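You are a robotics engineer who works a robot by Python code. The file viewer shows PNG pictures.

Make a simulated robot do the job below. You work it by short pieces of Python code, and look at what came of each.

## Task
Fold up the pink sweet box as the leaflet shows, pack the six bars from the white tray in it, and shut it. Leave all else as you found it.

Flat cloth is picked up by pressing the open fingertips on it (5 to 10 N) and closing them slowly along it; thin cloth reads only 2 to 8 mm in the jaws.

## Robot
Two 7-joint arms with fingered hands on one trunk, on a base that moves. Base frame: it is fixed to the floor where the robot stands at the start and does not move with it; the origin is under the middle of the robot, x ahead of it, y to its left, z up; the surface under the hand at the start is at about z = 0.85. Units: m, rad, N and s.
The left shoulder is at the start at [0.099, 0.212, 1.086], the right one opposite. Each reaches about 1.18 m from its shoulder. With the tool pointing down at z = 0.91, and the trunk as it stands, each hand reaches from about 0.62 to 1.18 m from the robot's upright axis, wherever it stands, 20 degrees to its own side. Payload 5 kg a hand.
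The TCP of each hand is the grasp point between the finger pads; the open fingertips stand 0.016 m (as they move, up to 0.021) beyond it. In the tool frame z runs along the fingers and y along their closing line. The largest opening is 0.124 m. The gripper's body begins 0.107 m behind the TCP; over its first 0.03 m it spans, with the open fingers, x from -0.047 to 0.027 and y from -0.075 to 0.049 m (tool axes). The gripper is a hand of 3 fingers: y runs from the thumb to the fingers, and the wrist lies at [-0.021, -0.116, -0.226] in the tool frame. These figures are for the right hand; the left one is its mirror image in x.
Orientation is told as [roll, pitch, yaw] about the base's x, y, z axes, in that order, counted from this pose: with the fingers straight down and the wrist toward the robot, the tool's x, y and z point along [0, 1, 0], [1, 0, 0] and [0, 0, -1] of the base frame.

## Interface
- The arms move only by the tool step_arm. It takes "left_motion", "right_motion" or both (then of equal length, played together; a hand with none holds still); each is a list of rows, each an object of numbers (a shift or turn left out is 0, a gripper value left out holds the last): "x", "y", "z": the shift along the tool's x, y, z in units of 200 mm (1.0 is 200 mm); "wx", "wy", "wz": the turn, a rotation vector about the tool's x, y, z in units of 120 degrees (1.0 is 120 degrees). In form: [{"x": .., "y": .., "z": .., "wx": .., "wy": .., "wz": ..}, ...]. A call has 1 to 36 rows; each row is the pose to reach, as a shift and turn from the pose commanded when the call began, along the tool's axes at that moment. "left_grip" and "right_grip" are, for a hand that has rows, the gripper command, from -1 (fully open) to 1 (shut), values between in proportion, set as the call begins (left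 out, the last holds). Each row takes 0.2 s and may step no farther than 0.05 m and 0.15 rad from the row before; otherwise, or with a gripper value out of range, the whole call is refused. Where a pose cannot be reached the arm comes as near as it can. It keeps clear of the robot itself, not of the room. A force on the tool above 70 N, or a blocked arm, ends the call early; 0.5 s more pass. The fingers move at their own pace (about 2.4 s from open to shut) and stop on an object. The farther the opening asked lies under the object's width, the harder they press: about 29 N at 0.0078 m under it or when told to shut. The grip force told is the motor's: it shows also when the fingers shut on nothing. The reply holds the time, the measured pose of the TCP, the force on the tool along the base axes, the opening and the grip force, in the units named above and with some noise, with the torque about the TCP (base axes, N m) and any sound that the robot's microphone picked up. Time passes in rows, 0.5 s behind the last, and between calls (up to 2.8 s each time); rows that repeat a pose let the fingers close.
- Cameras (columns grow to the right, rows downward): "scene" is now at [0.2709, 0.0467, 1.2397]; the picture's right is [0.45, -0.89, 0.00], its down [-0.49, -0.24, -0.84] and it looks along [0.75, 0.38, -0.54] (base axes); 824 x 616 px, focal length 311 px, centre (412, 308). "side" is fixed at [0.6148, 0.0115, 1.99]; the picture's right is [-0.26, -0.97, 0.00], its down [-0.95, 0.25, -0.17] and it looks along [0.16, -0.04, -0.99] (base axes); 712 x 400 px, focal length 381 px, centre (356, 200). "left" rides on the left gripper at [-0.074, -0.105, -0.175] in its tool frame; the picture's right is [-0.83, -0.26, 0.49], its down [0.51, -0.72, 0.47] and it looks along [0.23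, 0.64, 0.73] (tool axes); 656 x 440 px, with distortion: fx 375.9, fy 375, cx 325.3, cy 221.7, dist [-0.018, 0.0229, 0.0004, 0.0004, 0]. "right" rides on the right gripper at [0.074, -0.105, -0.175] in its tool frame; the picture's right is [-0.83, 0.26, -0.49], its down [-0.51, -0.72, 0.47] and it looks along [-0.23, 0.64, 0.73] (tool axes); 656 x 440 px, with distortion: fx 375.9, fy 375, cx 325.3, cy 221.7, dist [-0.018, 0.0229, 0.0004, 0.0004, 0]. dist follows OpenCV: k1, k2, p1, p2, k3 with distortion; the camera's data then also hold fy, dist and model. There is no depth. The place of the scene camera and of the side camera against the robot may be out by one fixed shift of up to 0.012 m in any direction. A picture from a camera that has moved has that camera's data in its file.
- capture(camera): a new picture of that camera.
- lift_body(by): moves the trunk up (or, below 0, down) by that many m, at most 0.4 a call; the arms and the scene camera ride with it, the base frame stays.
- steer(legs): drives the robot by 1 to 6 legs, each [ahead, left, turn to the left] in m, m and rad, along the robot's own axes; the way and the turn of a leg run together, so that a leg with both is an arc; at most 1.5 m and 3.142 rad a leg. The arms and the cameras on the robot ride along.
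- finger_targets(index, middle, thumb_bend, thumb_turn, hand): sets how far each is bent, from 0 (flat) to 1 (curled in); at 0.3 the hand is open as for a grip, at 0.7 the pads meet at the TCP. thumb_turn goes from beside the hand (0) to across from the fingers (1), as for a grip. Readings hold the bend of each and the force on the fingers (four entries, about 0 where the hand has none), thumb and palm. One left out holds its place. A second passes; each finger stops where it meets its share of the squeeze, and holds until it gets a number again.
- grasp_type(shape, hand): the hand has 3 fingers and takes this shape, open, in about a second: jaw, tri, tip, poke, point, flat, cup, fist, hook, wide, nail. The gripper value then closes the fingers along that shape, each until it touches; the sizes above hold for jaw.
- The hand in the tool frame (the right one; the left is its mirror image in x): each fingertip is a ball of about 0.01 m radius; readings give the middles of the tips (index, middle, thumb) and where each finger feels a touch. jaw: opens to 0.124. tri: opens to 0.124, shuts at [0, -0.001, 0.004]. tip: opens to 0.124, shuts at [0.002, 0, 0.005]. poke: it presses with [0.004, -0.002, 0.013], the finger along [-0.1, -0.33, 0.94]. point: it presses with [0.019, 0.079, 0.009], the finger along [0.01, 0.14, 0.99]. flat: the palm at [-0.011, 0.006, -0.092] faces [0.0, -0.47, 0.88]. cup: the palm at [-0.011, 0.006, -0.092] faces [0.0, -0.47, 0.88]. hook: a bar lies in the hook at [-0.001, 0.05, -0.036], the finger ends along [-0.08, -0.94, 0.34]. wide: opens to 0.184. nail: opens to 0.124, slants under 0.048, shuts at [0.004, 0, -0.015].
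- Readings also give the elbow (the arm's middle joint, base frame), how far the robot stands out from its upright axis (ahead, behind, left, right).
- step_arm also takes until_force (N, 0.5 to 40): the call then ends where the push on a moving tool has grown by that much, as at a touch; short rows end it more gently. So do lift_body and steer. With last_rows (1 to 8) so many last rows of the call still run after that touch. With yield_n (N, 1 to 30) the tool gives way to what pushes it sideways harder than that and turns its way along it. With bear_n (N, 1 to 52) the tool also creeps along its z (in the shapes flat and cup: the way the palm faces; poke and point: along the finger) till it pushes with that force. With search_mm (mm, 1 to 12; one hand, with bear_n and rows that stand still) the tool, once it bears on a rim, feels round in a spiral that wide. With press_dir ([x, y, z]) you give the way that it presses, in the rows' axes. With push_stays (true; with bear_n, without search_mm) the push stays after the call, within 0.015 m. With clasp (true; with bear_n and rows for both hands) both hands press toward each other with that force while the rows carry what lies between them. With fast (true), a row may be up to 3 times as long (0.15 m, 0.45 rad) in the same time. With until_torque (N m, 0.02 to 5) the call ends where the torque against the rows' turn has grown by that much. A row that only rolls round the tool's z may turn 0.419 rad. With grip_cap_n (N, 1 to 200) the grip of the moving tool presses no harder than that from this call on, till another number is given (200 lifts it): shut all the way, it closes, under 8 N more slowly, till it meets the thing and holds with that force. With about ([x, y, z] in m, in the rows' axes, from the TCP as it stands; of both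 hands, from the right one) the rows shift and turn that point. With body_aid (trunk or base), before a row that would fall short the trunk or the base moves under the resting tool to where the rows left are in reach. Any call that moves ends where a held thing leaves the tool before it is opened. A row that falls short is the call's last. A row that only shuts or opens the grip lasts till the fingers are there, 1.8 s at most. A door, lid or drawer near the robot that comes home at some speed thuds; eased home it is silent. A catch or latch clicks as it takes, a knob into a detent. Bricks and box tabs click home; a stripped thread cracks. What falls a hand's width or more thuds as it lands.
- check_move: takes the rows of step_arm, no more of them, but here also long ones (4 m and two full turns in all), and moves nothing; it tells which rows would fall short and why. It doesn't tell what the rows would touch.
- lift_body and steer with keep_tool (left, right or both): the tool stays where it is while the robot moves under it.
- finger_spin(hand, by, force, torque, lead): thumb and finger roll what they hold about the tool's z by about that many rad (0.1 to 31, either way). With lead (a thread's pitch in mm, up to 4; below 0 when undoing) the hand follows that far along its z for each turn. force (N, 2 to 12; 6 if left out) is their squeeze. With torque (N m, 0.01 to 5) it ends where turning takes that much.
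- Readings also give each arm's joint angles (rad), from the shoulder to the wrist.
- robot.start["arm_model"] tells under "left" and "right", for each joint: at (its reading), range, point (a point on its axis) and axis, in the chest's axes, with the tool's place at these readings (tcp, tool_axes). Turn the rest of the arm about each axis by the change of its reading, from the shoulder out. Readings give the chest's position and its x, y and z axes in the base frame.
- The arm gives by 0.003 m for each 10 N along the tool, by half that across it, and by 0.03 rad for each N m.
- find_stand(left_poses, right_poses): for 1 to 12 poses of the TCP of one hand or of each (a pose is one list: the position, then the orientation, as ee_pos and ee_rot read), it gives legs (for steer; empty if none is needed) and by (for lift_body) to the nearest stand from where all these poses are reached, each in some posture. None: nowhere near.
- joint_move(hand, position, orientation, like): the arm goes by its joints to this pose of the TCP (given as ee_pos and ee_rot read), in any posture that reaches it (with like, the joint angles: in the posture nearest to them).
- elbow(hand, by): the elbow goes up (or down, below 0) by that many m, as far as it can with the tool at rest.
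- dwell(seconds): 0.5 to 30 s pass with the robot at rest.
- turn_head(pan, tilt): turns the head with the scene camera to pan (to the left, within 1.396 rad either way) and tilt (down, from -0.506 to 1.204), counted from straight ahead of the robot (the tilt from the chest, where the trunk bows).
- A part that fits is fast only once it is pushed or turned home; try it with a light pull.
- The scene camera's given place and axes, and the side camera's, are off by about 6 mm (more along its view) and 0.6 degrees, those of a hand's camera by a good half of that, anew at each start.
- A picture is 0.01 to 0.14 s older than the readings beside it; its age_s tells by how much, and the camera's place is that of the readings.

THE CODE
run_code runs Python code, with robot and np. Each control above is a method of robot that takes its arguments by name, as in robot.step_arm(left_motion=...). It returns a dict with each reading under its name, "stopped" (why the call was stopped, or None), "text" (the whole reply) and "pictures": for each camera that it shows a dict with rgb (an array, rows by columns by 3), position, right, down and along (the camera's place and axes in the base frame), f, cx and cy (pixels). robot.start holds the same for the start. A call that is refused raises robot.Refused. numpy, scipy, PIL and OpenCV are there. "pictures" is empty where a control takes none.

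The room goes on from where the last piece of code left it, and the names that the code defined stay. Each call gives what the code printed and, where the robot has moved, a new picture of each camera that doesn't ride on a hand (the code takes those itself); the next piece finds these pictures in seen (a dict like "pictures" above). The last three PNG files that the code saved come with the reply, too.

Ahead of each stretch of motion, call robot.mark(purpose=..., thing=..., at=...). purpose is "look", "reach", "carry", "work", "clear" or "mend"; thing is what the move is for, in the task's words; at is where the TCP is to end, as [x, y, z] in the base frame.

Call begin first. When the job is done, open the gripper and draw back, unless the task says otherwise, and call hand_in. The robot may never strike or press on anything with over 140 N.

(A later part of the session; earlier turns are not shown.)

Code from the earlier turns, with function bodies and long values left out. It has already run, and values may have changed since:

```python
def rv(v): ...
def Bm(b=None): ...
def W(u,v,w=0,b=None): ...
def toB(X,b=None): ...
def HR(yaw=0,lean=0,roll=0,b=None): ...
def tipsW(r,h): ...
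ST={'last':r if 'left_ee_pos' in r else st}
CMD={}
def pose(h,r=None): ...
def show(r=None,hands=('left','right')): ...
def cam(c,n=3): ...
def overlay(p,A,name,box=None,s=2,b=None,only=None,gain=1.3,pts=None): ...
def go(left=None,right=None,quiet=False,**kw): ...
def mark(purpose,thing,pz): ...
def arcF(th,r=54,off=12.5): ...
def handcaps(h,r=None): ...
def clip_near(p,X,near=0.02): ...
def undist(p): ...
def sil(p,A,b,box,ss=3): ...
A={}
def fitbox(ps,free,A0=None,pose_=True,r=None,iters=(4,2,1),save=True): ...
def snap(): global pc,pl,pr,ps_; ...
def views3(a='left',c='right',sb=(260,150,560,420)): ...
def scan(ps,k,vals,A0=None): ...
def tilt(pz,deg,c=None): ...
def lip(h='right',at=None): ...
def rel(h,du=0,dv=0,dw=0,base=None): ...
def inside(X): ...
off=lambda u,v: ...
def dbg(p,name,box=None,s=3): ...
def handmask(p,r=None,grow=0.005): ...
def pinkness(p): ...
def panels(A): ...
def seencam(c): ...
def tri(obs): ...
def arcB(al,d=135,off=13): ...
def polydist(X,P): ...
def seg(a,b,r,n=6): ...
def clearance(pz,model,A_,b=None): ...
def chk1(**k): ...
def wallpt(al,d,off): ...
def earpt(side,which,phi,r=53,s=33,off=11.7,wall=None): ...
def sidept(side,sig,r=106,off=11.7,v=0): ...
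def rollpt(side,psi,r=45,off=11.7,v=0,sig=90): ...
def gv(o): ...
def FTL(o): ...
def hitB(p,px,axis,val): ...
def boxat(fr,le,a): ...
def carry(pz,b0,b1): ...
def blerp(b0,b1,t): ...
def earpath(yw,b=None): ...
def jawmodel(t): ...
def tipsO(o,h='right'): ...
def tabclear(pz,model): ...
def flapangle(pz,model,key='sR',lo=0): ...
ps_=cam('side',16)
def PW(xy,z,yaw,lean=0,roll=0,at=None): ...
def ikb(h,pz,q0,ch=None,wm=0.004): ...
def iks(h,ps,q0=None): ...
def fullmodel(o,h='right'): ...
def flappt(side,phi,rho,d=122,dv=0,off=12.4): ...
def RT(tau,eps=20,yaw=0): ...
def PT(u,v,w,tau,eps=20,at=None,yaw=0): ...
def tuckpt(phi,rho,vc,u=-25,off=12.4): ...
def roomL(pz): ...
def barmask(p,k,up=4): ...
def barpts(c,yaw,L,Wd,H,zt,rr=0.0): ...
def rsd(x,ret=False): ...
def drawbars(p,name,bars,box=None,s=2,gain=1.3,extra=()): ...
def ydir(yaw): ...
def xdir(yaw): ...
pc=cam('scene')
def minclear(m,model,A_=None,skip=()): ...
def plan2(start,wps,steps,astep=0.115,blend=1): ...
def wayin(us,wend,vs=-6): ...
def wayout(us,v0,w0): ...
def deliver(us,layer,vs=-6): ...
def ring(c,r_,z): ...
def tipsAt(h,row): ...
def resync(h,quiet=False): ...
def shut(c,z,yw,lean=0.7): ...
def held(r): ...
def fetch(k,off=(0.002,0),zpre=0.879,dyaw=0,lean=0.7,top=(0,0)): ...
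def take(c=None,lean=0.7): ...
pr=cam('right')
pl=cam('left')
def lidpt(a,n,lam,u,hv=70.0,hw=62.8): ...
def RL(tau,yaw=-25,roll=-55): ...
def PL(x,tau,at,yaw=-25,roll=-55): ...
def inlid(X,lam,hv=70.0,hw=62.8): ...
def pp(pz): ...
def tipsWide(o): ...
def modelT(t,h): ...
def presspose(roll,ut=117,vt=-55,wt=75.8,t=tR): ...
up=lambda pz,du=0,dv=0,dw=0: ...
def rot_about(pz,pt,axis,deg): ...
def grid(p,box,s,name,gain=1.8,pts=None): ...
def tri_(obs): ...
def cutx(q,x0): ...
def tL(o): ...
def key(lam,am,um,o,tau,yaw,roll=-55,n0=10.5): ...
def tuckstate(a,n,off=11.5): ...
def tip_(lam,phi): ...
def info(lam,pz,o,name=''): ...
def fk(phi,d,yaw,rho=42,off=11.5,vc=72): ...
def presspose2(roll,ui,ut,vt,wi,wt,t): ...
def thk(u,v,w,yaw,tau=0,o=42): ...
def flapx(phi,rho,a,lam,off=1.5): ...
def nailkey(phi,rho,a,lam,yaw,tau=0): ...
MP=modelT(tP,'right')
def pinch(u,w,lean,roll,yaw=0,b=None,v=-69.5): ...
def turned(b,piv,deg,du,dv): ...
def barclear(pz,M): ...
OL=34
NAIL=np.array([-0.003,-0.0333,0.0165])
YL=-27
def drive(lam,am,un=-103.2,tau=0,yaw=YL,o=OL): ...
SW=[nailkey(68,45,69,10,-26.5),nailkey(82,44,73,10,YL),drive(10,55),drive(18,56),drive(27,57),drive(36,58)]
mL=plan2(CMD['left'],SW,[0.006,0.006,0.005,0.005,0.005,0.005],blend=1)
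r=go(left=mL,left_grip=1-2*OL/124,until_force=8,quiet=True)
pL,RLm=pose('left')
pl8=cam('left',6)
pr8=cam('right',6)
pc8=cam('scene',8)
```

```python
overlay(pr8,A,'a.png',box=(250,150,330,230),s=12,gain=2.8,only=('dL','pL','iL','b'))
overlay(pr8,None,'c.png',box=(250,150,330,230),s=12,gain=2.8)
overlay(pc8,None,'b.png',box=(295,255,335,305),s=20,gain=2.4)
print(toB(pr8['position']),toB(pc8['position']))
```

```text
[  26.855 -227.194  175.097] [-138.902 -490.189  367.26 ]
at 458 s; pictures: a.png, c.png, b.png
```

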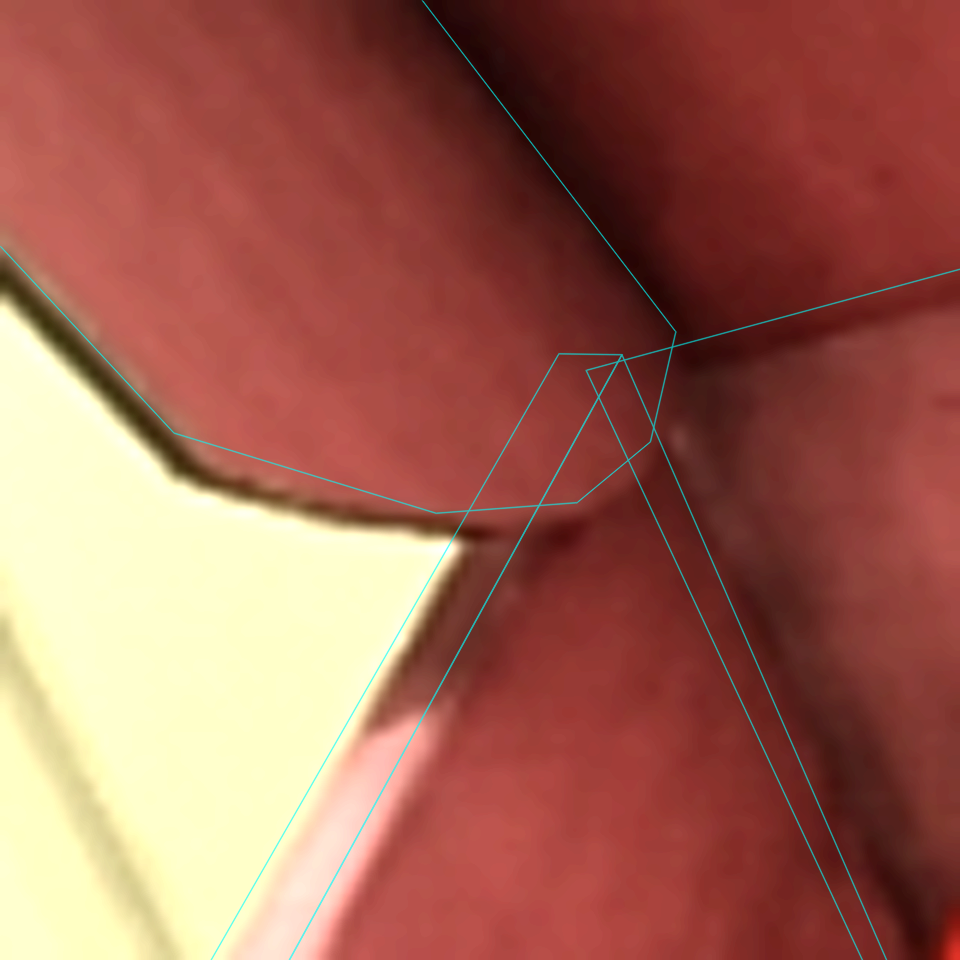

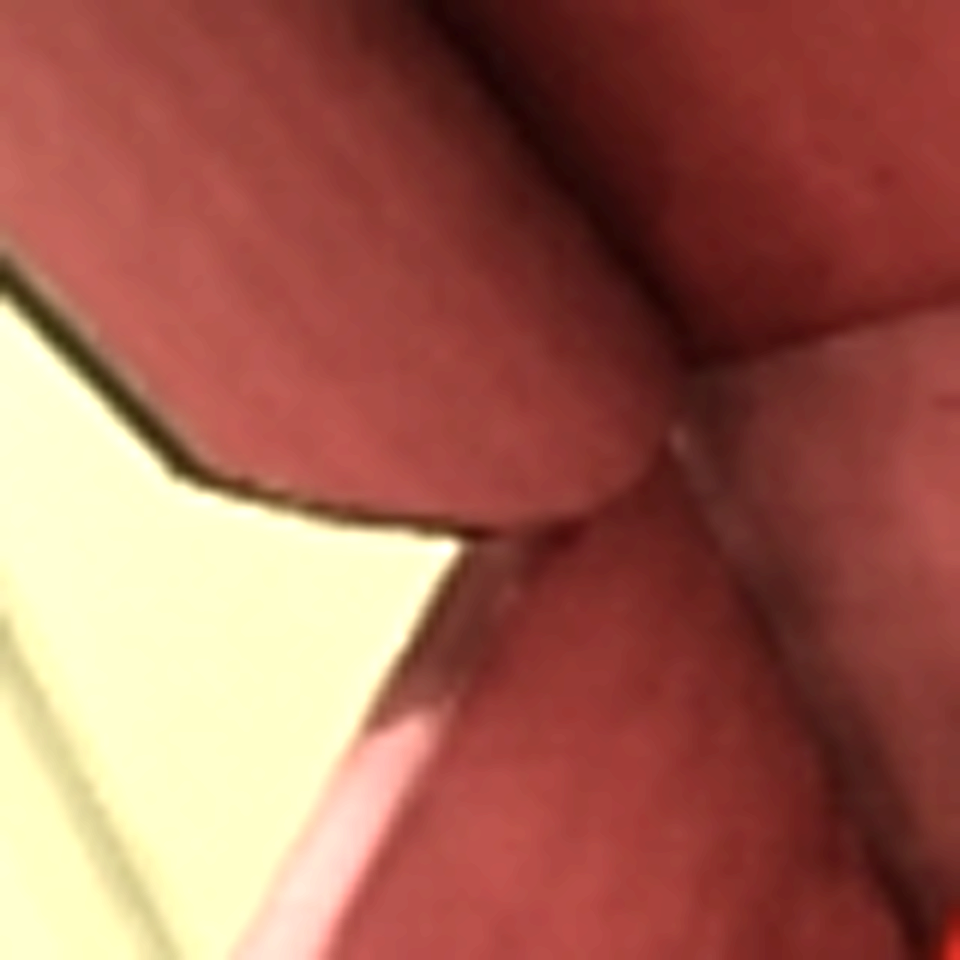

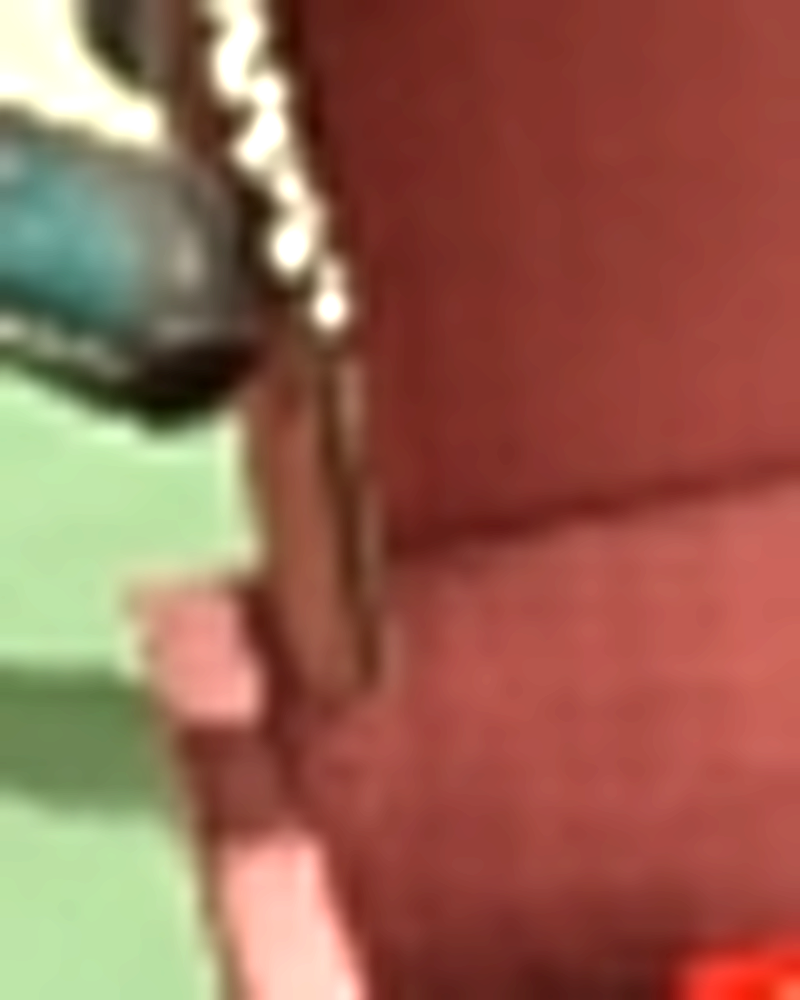

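```python
resync('left'); resync('right')
r=ST['last']; print(np.round(np.array(r['left_fingertips'])*1000,1))
def lkey(lam,a,ut,yaw,tau=0,hv=69.5,hw=62.8,n0=9.0,o=34):
    R=RL(tau,yaw); t=tL(o); p=W(*lidpt(a,n0,lam,0,hv,hw))-R@t[1]
    return up((p,R),ut-toB(p+R@t[2])[0],0,0)
PH=dict(hv=66,hw=69.5)
LK=[lkey(33,57,-112,-27,**PH),lkey(40,63,-112,-28,**PH),lkey(42,84,-115,-34,**PH),lkey(42,103,-116,-38,hv=67,hw=67.5),lkey(43,100,-116,-38)]
for lam,pz in zip((33,40,42,42,43),LK): print(lam,pp(pz),toB(pz[0]+tL(34)@pz[1].T).round(0).tolist(),toB(pz[0]+pz[1]@NAIL).round(0))
mL=plan2(CMD['left'],LK,[0.005,0.005,0.008,0.008,0.004],blend=1); print(len(mL),chk1(left=mL))
def dist_to(pz,M,A_,names):
    P_=panels(A_); best=(99,'','')
    for k,pts in M.items():
        X=toB(pz[0]+np.array([p for p,r_ in pts])@pz[1].T); rr=np.array([r_ for p,r_ in pts])
        for n in names:
            d=(polydist(X,P_[n])-rr-1.5).min()
            if d<best[0]: best=(round(float(d),1),k,n)
    return best
A43=dict(A,lid=43,pitch=0,b=90,dL=90,tuck=55.5)
print('R now',dist_to(pose('right'),MP,A43,('lid','tuck','dR','dL')),dist_to(pose('right'),MP,dict(A43,lid=39,pitch=2.8),('lid','tuck','dR','dL')))
def rpose(u,v,w,lean,roll,yaw):
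    R=rv([0,0,np.radians(yaw)])@rv(Bm()[:,0]*np.radians(lean))@HR(0,0,roll); return W(u,v,w),R
EX=[rpose(-55,-72,60,17,59,-11),rpose(-53,-74,76,25,60,-16),rpose(-53,-88,84,30,57,-20),rpose(-55,-118,100,36,48,-20),rpose(-60,-128,135,42,36,-18)]
M20=modelT(tipsWide(20),'right')
mR=plan2((pose('right')[0],CMD['right'][1]),EX,[0.008,0.009,0.012,0.018,0.018],astep=0.10)
for pz in mR: print(pp(pz),dist_to(pz,M20,A43,('lid','tuck','dR','dL')),dist_to(pz,M20,A43,('f','sR','pR')),barclear(pz,M20),toB(pz[0]+pz[1]@np.array([-0.021,-0.116,-0.226])).round(0))
print(chk1(right=mR))
```

```text
left cmd [-104.    25.6  133.2] [-26.9  -0.  -55. ] meas [-106.6   26.2  136.1] [-26.6   0.6 -54.9]
right cmd [-60.4 -69.5  39.2] [-8.4 13.  57. ] meas [-60.5 -70.4  46.6] [-8.4 13.3 57.1]
[[ -8.8  20.8   3.6]
 [ 15.9  26.4   4.5]
 [  0.2 -26.1   3.5]]
33 ([-102.2, 16.2, 137.6], [-27.0, -0.0, -55.0]) [[-82.0, 36.0, 142.0], [-95.0, 43.0, 122.0], [-112.0, -10.0, 135.0]] [-104.  -20.  131.]
40 ([-101.7, 6.2, 138.9], [-28.0, -0.0, -55.0]) [[-81.0, 25.0, 143.0], [-95.0, 32.0, 124.0], [-112.0, -20.0, 137.0]] [-104.  -30.  132.]
42 ([-102.1, -8.8, 153.3], [-34.0, -0.0, -55.0]) [[-80.0, 8.0, 157.0], [-92.0, 16.0, 138.0], [-115.0, -34.0, 151.0]] [-108.  -45.  146.]
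42 ([-101.3, -19.7, 165.5], [-38.0, -0.0, -55.0]) [[-78.0, -4.0, 170.0], [-90.0, 5.0, 150.0], [-116.0, -44.0, 163.0]] [-110.  -55.  158.]
43 ([-101.3, -16.6, 157.5], [-38.0, -0.0, -55.0]) [[-78.0, -1.0, 162.0], [-90.0, 8.0, 142.0], [-116.0, -41.0, 155.0]] [-110.  -52.  150.]
12 every row is in reach
R now (15.9, 'palm', 'tuck') (25.6, 'palm', 'tuck')
([-58.7, -70.9, 51.0], [-9.1, 14.1, 57.5]) (12.5, 'palm', 'tuck') (6.3, 'th', 'f') 9.7 [ 119. -239.  123.]
([-56.5, -71.6, 57.0], [-10.4, 16.1, 58.5]) (7.3, 'palm', 'tuck') (6.5, 'th', 'f') 14.3 [ 119. -245.  121.]
([-54.7, -72.5, 64.3], [-12.2, 19.1, 59.2]) (-0.9, 'palm', 'tuck') (6.5, 'th', 'f') 18.3 [ 115. -254.  119.]
([-53.6, -74.5, 71.7], [-14.7, 23.0, 59.7]) (-7.3, 'palm', 'tuck') (7.4, 'th', 'f') 25.2 [ 109. -266.  115.]
([-53.1, -79.6, 78.3], [-17.3, 26.6, 59.0]) (-3.6, 'idx', 'tuck') (6.2, 'mid', 'f') 34.7 [  98. -282.  114.]
([-53.2, -89.0, 84.5], [-19.9, 29.9, 57.0]) (-1.4, 'idx', 'tuck') (6.4, 'mid', 'f') 47.3 [  84. -302.  118.]
([-53.9, -101.9, 91.4], [-20.1, 32.8, 52.9]) (3.1, 'idx', 'tuck') (15.6, 'mid', 'f') 62.9 [  71. -321.  129.]
([-55.1, -113.9, 100.5], [-20.0, 35.6, 48.6]) (12.6, 'idx', 'tuck') (30.5, 'mid', 'f') 79.4 [  58. -339.  142.]
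([-56.8, -121.2, 112.8], [-19.5, 38.2, 43.8]) (15.7, 'idx', 'tuck') (46.6, 'mid', 'f') 94.7 [  44. -351.  158.]
([-58.6, -125.3, 125.4], [-18.6, 40.7, 38.8]) (17.2, 'mid', 'tuck') (61.4, 'mid', 'f') 99 [  29. -360.  173.]
([-60.0, -128.0, 135.0], [-18.0, 42.0, 36.0]) (19.8, 'mid', 'tuck') (72.2, 'mid', 'f') 99 [  21. -365.  184.]
every row is in reach
at 458 s; pictures: scene, side
```

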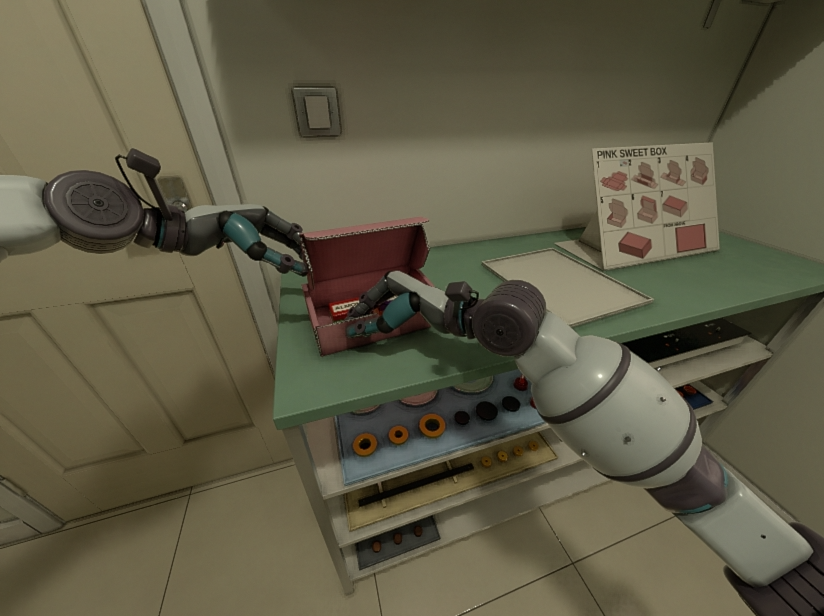

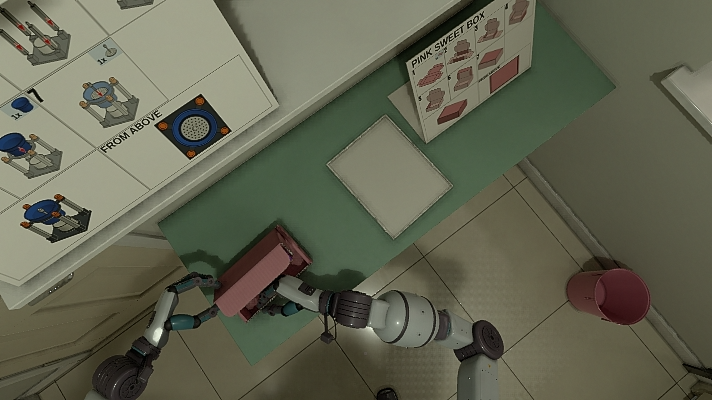

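```python
A38=dict(A43,lid=38.5)
EX=[rpose(-55,-72,59,15,62,-11),rpose(-52,-73,74,20,66,-16),rpose(-52,-86,82,24,66,-21),rpose(-54,-116,92,32,56,-22),rpose(-58,-130,115,38,44,-20),rpose(-60,-130,135,42,36,-18)]
mR=plan2((pose('right')[0],CMD['right'][1]),EX,[0.008,0.009,0.012,0.018,0.018,0.018],astep=0.10)
for pz in mR: print(pp(pz),dist_to(pz,M20,A38,('lid','tuck','dR','dL')),dist_to(pz,M20,A38,('f','sR','pR')),barclear(pz,M20),toB(pz[0]+pz[1]@np.array([-0.021,-0.116,-0.226])).round(0))
print(chk1(right=mR))
LK=[lkey(33,57,-112,-27,**PH),lkey(39.5,63,-112,-28,**PH),lkey(40,84,-114,-34,**PH),lkey(39,103,-116,-38,hv=67,hw=67.5),lkey(38.5,100,-116,-38)]
mL=plan2(CMD['left'],LK,[0.005,0.005,0.008,0.008,0.004],blend=1); print(len(mL),chk1(left=mL))
mark('work','lid',mL[-1])
r=go(left=mL,quiet=True); show()
snap(); A.update(dL=90,lid=38,pitch=0.5); fitbox([pc,ps_,pr,pl],['lid','pitch','tuck'],iters=(4,2,1)); views3(sb=(240,150,590,380))
```

```text
([-58.4, -71.0, 51.2], [-9.2, 13.6, 58.5]) (24.5, 'palm', 'tuck') (6.5, 'th', 'f') 9.3 [ 121. -238.  121.]
([-56.0, -71.7, 57.6], [-10.6, 14.7, 61.3]) (21.3, 'palm', 'tuck') (6.7, 'th', 'f') 14.2 [ 124. -243.  115.]
([-53.8, -72.4, 65.4], [-13.1, 17.2, 63.6]) (15.8, 'palm', 'tuck') (6.5, 'th', 'f') 18.3 [ 122. -252.  109.]
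([-52.5, -75.2, 73.1], [-15.9, 19.9, 65.9]) (12.4, 'palm', 'tuck') (8.1, 'mid', 'f') 25.6 [ 118. -263.  102.]
([-52.1, -82.9, 79.5], [-19.6, 22.9, 66.0]) (15.4, 'palm', 'tuck') (3.0, 'mid', 'f') 36.6 [ 105. -282.  101.]
([-52.6, -94.0, 84.4], [-21.4, 26.1, 63.5]) (18.6, 'idx', 'tuck') (3.6, 'mid', 'f') 49.5 [  93. -302.  107.]
([-53.4, -105.8, 89.0], [-21.8, 29.4, 59.3]) (21.1, 'idx', 'tuck') (13.0, 'mid', 'f') 62.9 [  82. -320.  117.]
([-54.5, -116.0, 95.2], [-21.9, 32.6, 55.0]) (27.2, 'idx', 'tuck') (25.5, 'mid', 'f') 76.2 [  69. -336.  128.]
([-56.1, -123.4, 104.1], [-21.2, 35.2, 49.8]) (31.2, 'idx', 'tuck') (38.6, 'mid', 'f') 88.9 [  56. -349.  143.]
([-57.8, -128.1, 114.9], [-20.1, 37.8, 44.5]) (31.6, 'idx', 'tuck') (51.9, 'mid', 'f') 99 [  43. -358.  160.]
([-59.1, -129.9, 126.0], [-18.9, 40.5, 39.1]) (31.1, 'mid', 'tuck') (64.1, 'mid', 'f') 99 [  29. -364.  174.]
([-60.0, -130.0, 135.0], [-18.0, 42.0, 36.0]) (30.4, 'mid', 'tuck') (73.1, 'mid', 'f') 99 [  21. -367.  184.]
every row is in reach
12 every row is in reach
t 460.8 stopped: None
left B [-101.8   -8.9  164.2] ylr [-37.8   0.5 -54.8] F(B) [-1.5  4.8  2.1] open 0.0355 grip 3.5 jaw q [-0.51  1.99  1.14  1.89  2.42 -0.52  0.36]
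    tipsB [[-81.3, 3.5, 169.4], [-88.2, 16.2, 149.2], [-119.2, -33.3, 160.7]] ff [0.0, 4.4, 0.2, 0.0, 1.2, 0.0]
right B [-59.2 -71.8  45.7] ylr [-8.3 13.3 57.1] F(B) [ 1.2 -6.7 13.6] open 0.0002 grip 28.0 wide q [ 1.28  0.55 -0.67  2.06  1.04 -0.83  0.94]
    tipsB [[-64.4, -64.9, 48.2], [-51.5, -61.9, 33.2], [-63.9, -81.4, 42.5]] ff [19.0, 8.8, 0.1, 0.0, 31.2, 0.1]
  > left_touch: [-, [0.0207, 0.0253, 0.0161], [-0.0032, -0.024, 0.0085]]
  > right_touch: [[0.004, 0.0, 0.0039], [-0.0163, 0.0007, 0.0033], [0.0018, -0.0028, 0.0046]]
  > left joints allow a turn about the tool's z of: [0.873, -2.967]
shift [-0.6  4.6] turn -2.01 {'lid': 34.6, 'pitch': 12.3, 'tuck': 43.3} info [3.26 2.56 1.13 6.78 4.39 3.02]
at 461 s; pictures: scene, side, a.png, c.png, b.png
```

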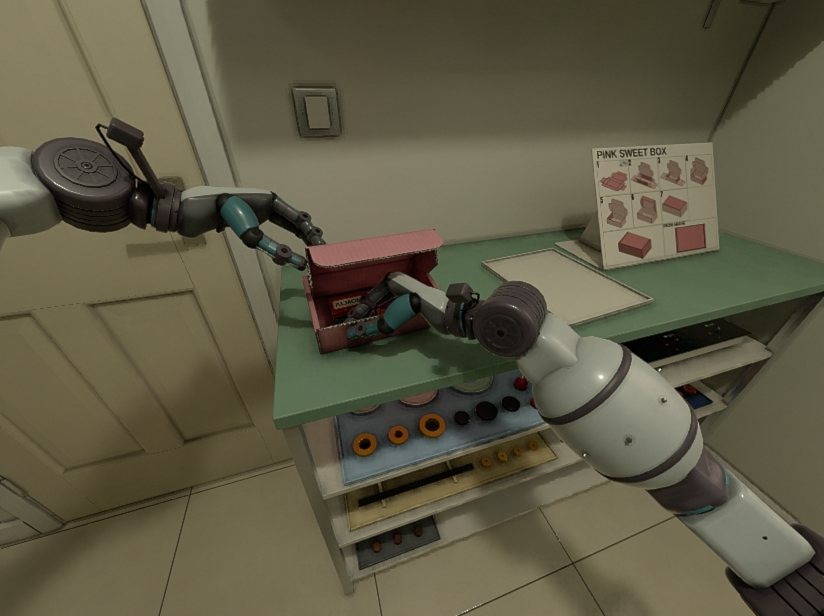

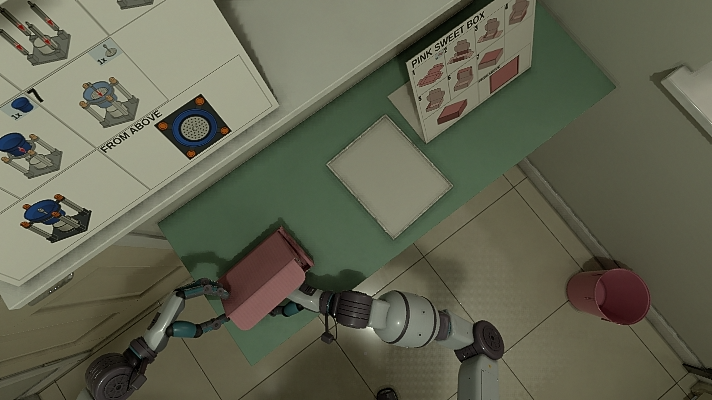

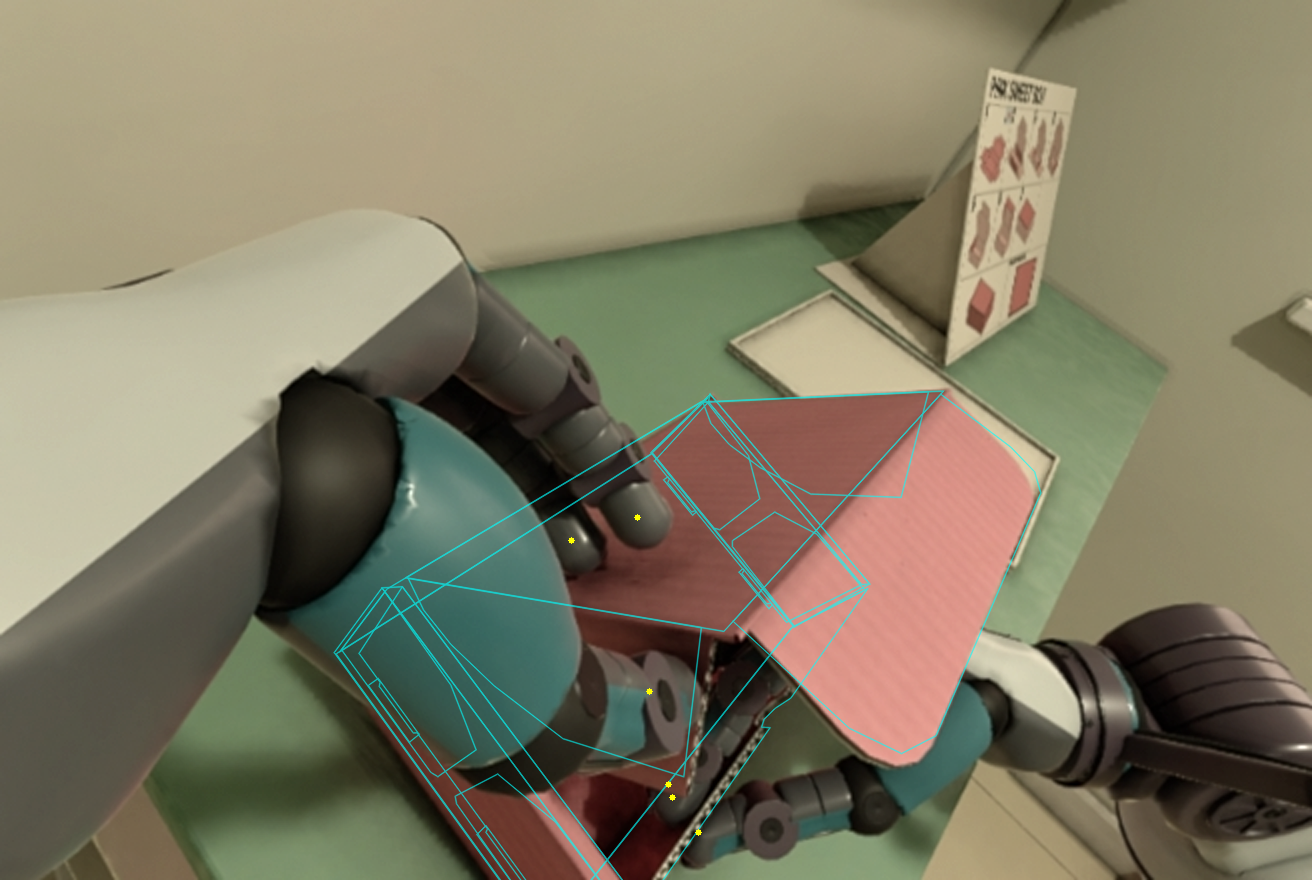

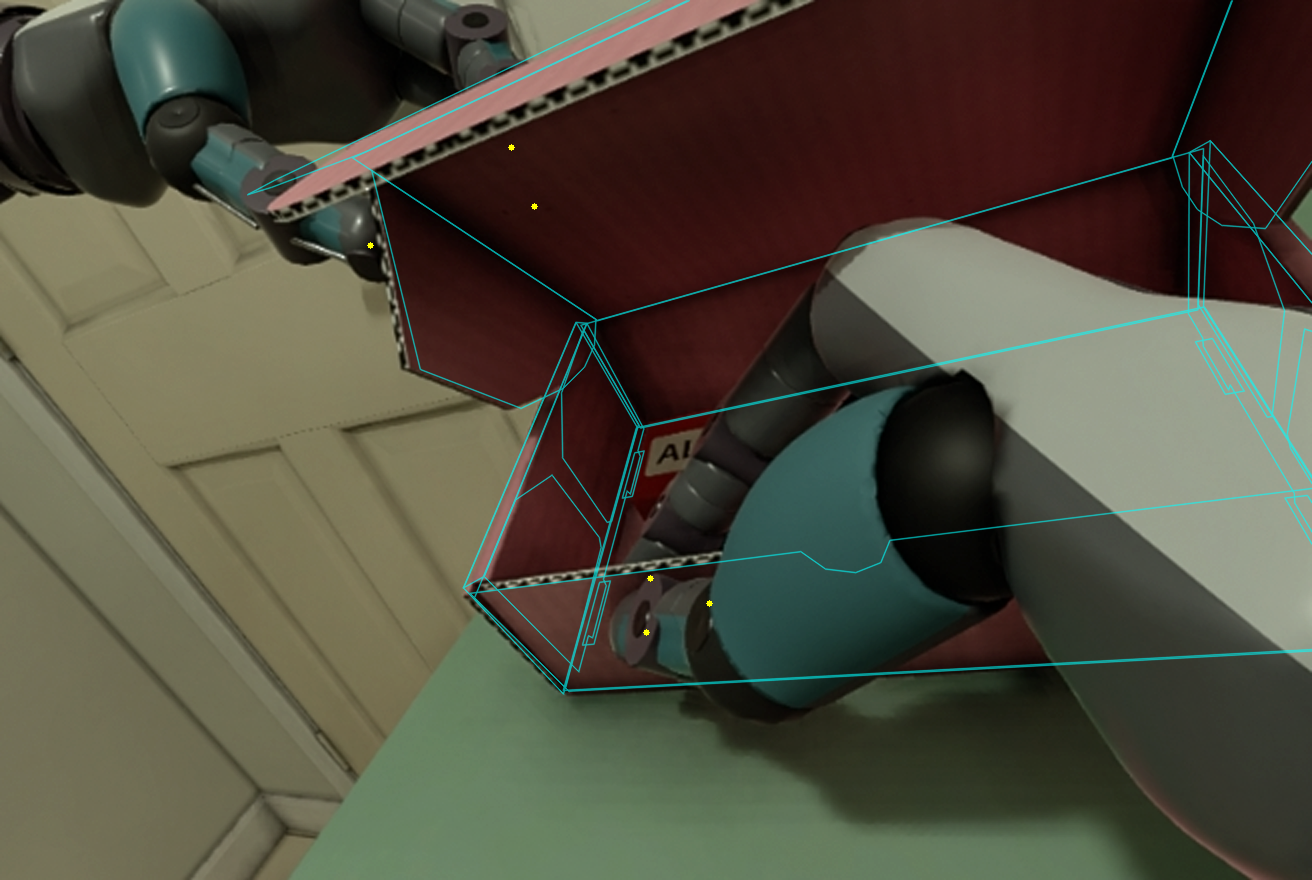

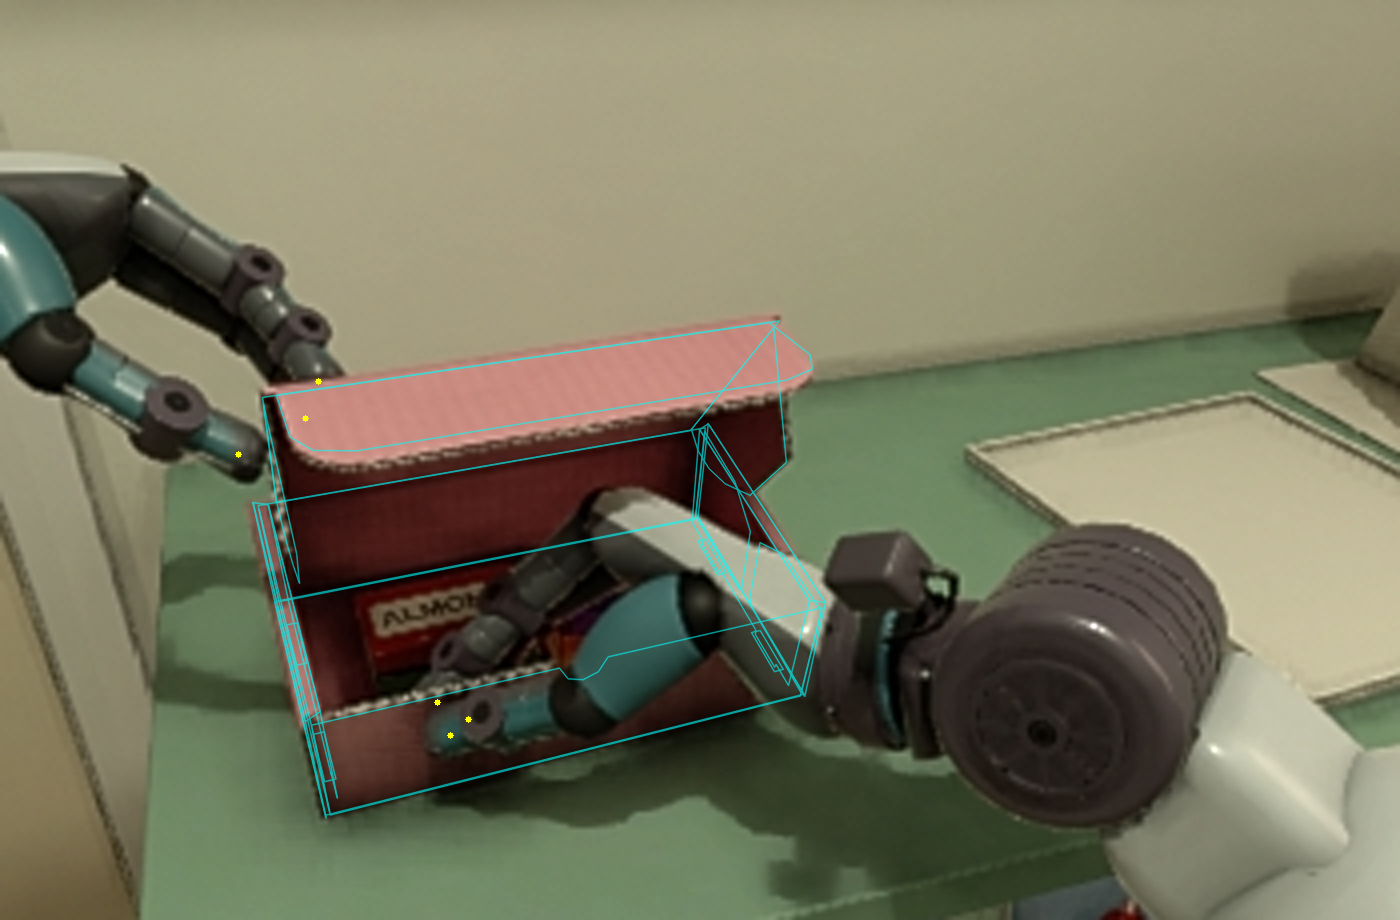

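```python
A.update(tuck=55.5,pitch=10,lid=33,f=95)
fitbox([pc,ps_,pr,pl],['lid','pitch','b'],iters=(4,2,1)); fitbox([pc,ps_,pr,pl],['lid','pitch','b','tuck','bank'],iters=(2,1)); views3(sb=(240,150,590,380))
P_=panels(A); print(P_['lid'].round(1)); r=ST['last']; pL,RLm=pose('left')
def inlidA(X,A_=None):
    P=panels(A_ or A)['lid']; idx=np.argsort(P[:,1]); h=P[idx[2:]].mean(0); t=P[idx[:2]].mean(0); d=(t-h)/np.linalg.norm(t-h); n=np.array([0,d[2],-d[1]]); x=toB(X)-h
    return np.array([toB(X)[0],x@d,x@n]).round(1)
print([inlidA(x) for x in tipsW(r,'left')],[inlidA(pL+RLm@np.array(x)) for x in r['left_touch'] if x]); show(); resync('left')
```

```text
shift [0.4 0.2] turn 0.15 {'lid': 26.9, 'pitch': 12.5, 'b': 95.0} info [3.25 2.81 1.19 5.67 4.99 7.33]
shift [-0.1  0.3] turn -0.1 {'lid': 28.5, 'pitch': 12.7, 'b': 93.8, 'tuck': 52.0, 'bank': 0.3} info [3.27 2.91 1.29 5.91 5.27 7.53 1.03 4.97]
[[-105.3   47.8   90.8]
 [ 104.6   47.6   91.9]
 [ 103.9  -47.9  187.1]
 [-105.9  -47.6  186. ]]
[array([-80.9,  92.3,  18.5]), array([-88.2,  69.2,  13. ]), array([-117.6,  113.3,  -14.6])] [array([-85. ,  65.5,   1.3]), array([-107.8,  113.7,  -13.6])]
t 460.8 stopped: None
left B [-100.9  -17.4  164.2] ylr [-35.8   0.5 -54.8] F(B) [-1.7  4.7  2.1] open 0.0355 grip 3.5 jaw q [-0.51  1.99  1.14  1.89  2.42 -0.52  0.36]
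    tipsB [[-80.9, -4.3, 169.4], [-88.2, 8.2, 149.2], [-117.6, -42.4, 160.7]] ff [0.0, 4.4, 0.2, 0.0, 1.2, 0.0]
right B [-56.3 -78.8  45.7] ylr [-6.4 13.3 57.1] F(B) [ 1.4 -6.6 13.6] open 0.0002 grip 28.0 wide q [ 1.28  0.55 -0.67  2.06  1.04 -0.83  0.94]
    tipsB [[-61.7, -72.1, 48.2], [-48.9, -68.6, 33.2], [-60.6, -88.6, 42.5]] ff [19.0, 8.8, 0.1, 0.0, 31.2, 0.1]
  > left_touch: [-, [0.0207, 0.0253, 0.0161], [-0.0032, -0.024, 0.0085]]
  > right_touch: [[0.004, 0.0, 0.0039], [-0.0163, 0.0007, 0.0033], [0.0018, -0.0028, 0.0046]]
  > left joints allow a turn about the tool's z of: [0.873, -2.967]
left cmd [-100.6  -18.8  162.1] [-36.  -0. -55.] meas [-100.9  -17.4  164.2] [-35.8   0.5 -54.8]
at 461 s; pictures: scene, side, a.png, c.png, b.png
```

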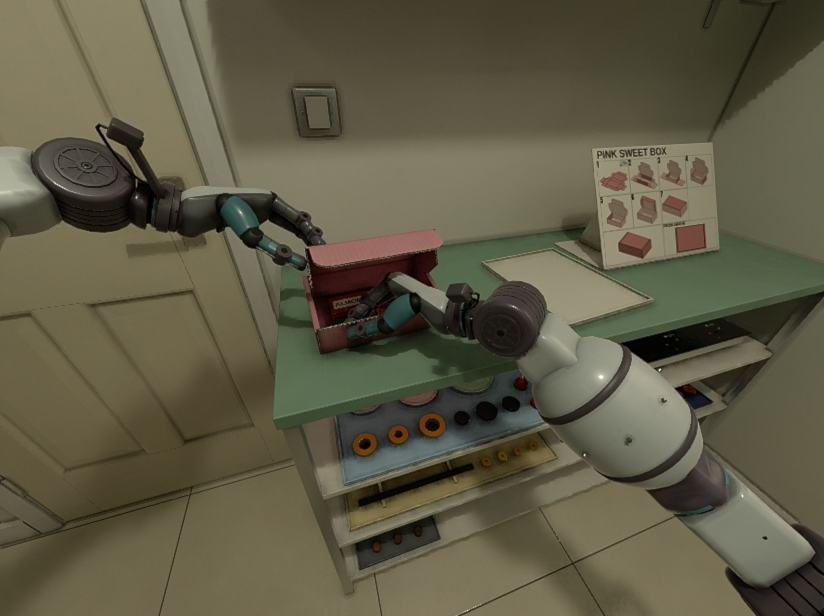

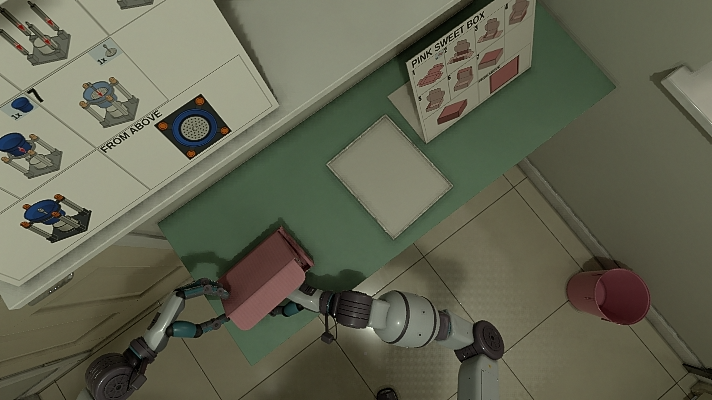

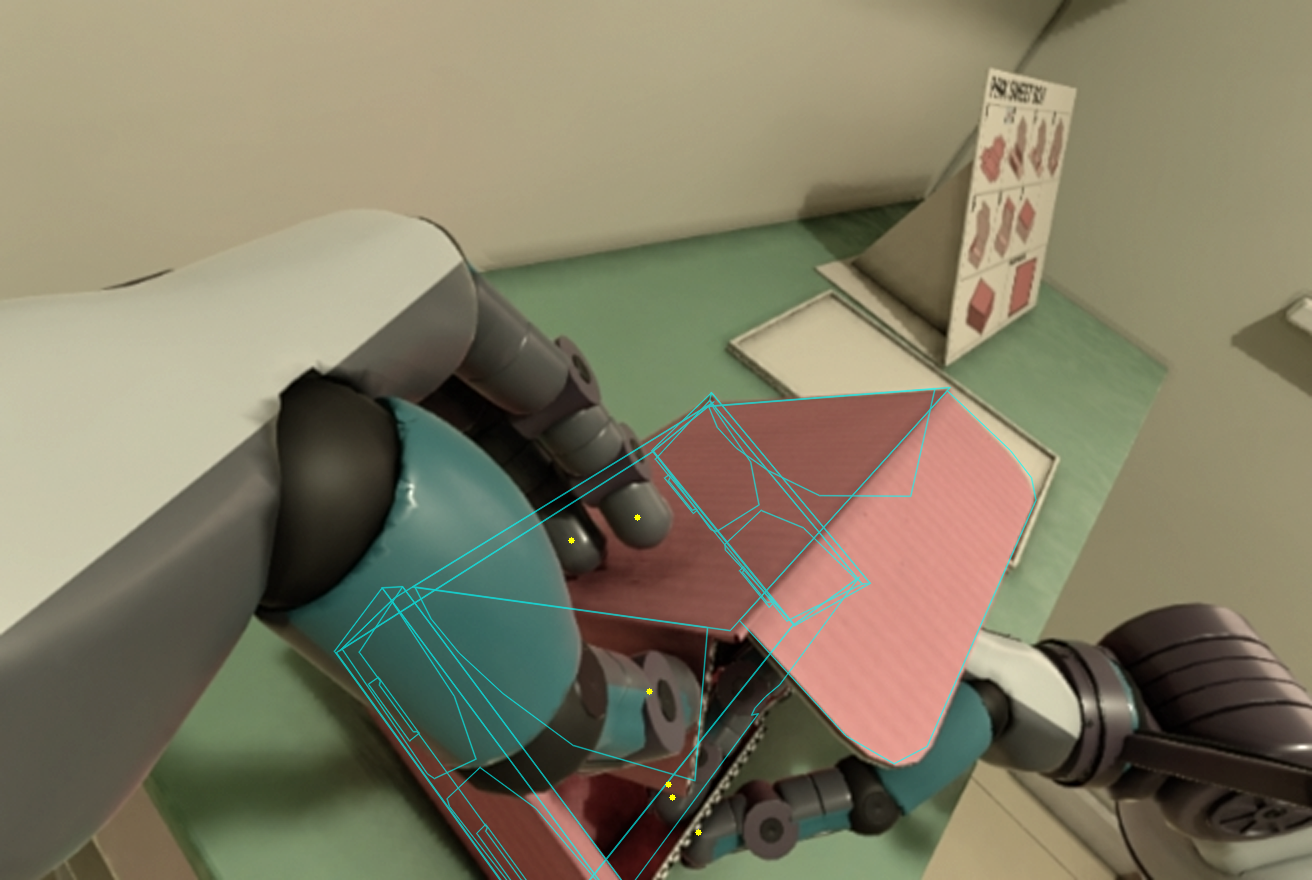

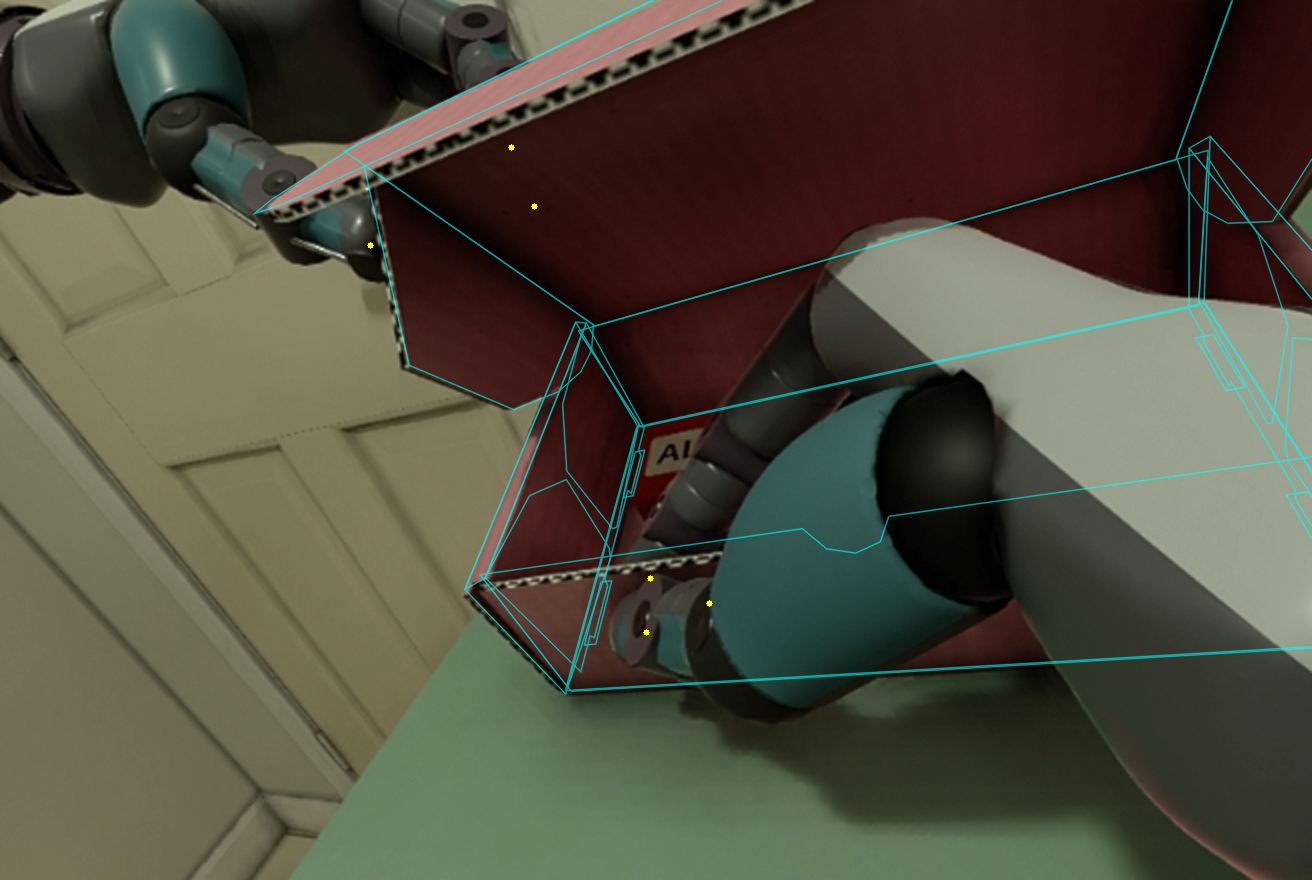

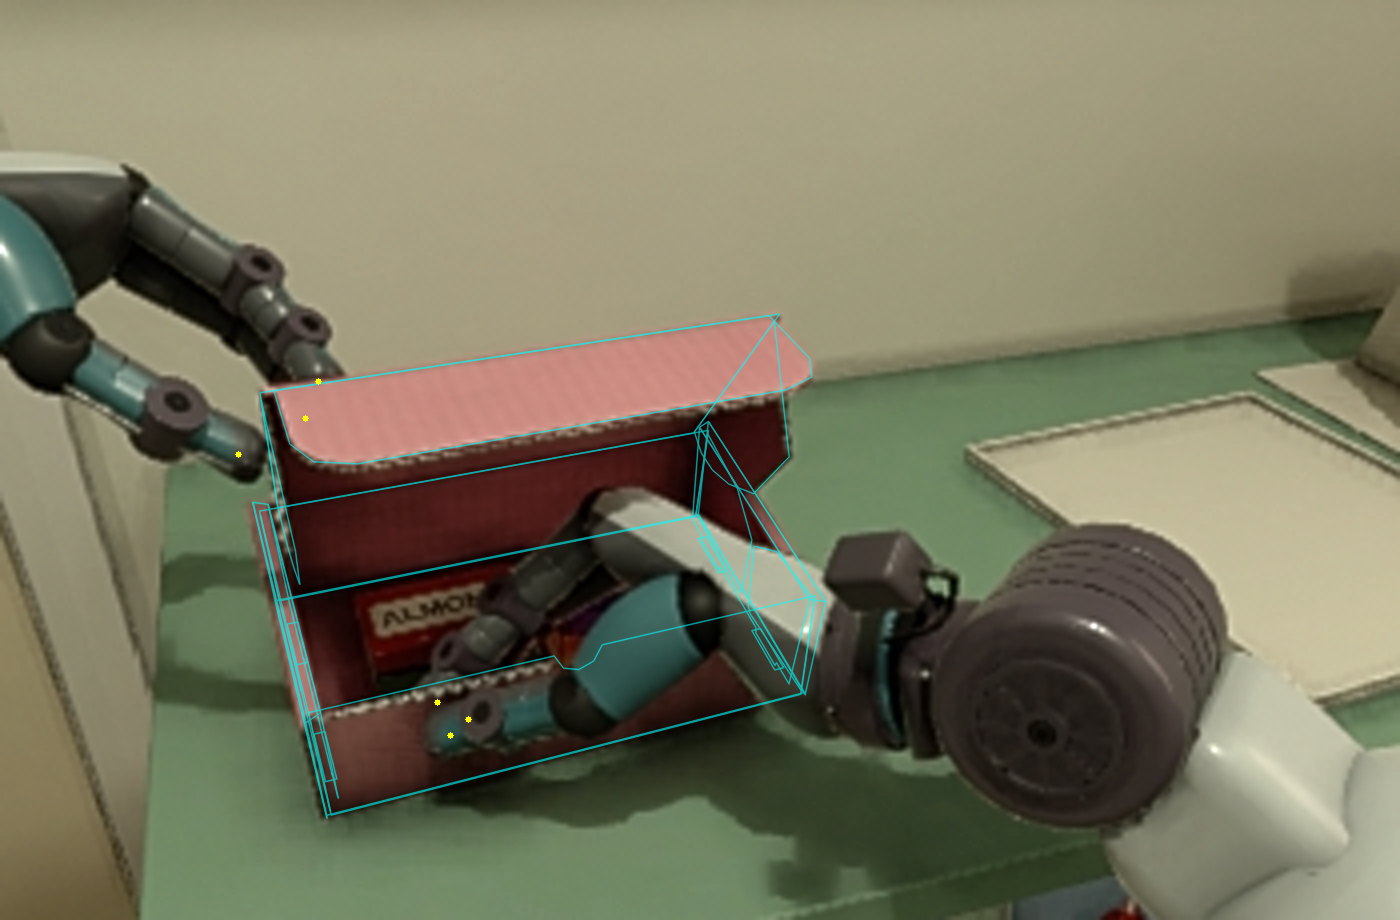

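```python
ut=toB(CMD['left'][0]+CMD['left'][1]@tL(34)[2])[0]; print(ut)
LK=[lkey(43,69,ut,-36,hv=53,hw=82,n0=10.3),lkey(41,68,ut,-36,hv=58,hw=72,n0=10.2),lkey(39,66,ut,-36,hv=62,hw=62.8,n0=10)]
print(pp(CMD['left']),[pp(x) for x in LK])
mL=plan2(CMD['left'],LK,[0.006,0.006,0.0045],blend=1); print(len(mL),chk1(left=mL))
mark('mend','pink sweet box',mL[-1])
r=go(left=mL,quiet=True); show()
snap(); A.update(lid=37,pitch=0.5,b=91,f=88,bank=0,tuck=55); fitbox([pc,ps_,pr,pl],['lid','pitch','b'],iters=(4,2,1)); views3(sb=(240,150,590,380))
pL,RLm=pose('left'); print(panels(A)['lid'].round(1)); print([inlidA(x) for x in tipsW(r,'left')],[inlidA(pL+RLm@np.array(x)) for x in r.get('left_touch',[]) if x])
```

```text
-114.3903995897442
([-100.6, -18.8, 162.1], [-36.0, -0.0, -55.0]) [([-100.6, -11.4, 154.9], [-36.0, -0.0, -55.0]), ([-100.6, -3.8, 145.4], [-36.0, -0.0, -55.0]), ([-100.6, 3.3, 135.8], [-36.0, -0.0, -55.0])]
8 every row is in reach
t 463.0 stopped: None
left B [-101.4    3.9  136.6] ylr [-36.    0.2 -54.8] F(B) [-1.7  1.2  2.7] open 0.0364 grip 4.5 jaw q [-0.58  2.01  1.17  1.83  2.47 -0.52  0.27]
    tipsB [[-81.3, 17.0, 141.7], [-89.9, 28.5, 122.1], [-117.1, -22.8, 134.8]] ff [0.0, 2.8, 0.1, 0.0, 1.5, 0.1]
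right B [-56.2 -74.9  43.7] ylr [-6.6 13.1 57.1] F(B) [2.9 2.7 8.1] open 0.0002 grip 27.8 wide q [ 1.28  0.55 -0.67  2.06  1.04 -0.83  0.95]
    tipsB [[-65.7, -67.6, 53.5], [-49.4, -63.2, 31.1], [-60.4, -82.8, 44.6]] ff [23.9, 8.2, 0.1, 0.0, 28.3, 0.1]
  > left_touch: [-, [0.0207, 0.0231, 0.0141], [-0.0038, -0.0246, 0.0099]]
  > right_touch: [[0.012, 0.0021, 0.0053], [-0.0157, 0.0025, 0.0032], [0.0042, -0.0011, 0.0043]]
  > left joints allow a turn about the tool's z of: [0.698, -2.967]
shift [ 1.7 -1.3] turn 1.22 {'lid': 40.6, 'pitch': -0.7, 'b': 92.3} info [4.26 3.07 1.27 6.32 4.9  7.64]
[[-104.9   67.4   61.7]
 [ 104.9   67.4   61.7]
 [ 104.9  -23.   161.8]
 [-104.9  -23.   161.8]]
[array([-82.6,  91.1,  18.4]), array([-91. ,  68.8,  14. ]), array([-119.3,  112.2,  -15.2])] [array([-89.2,  64.8,   2.8]), array([-109.6,  111.2,  -15.3])]
at 463 s; pictures: scene, side, a.png, c.png, b.png
```

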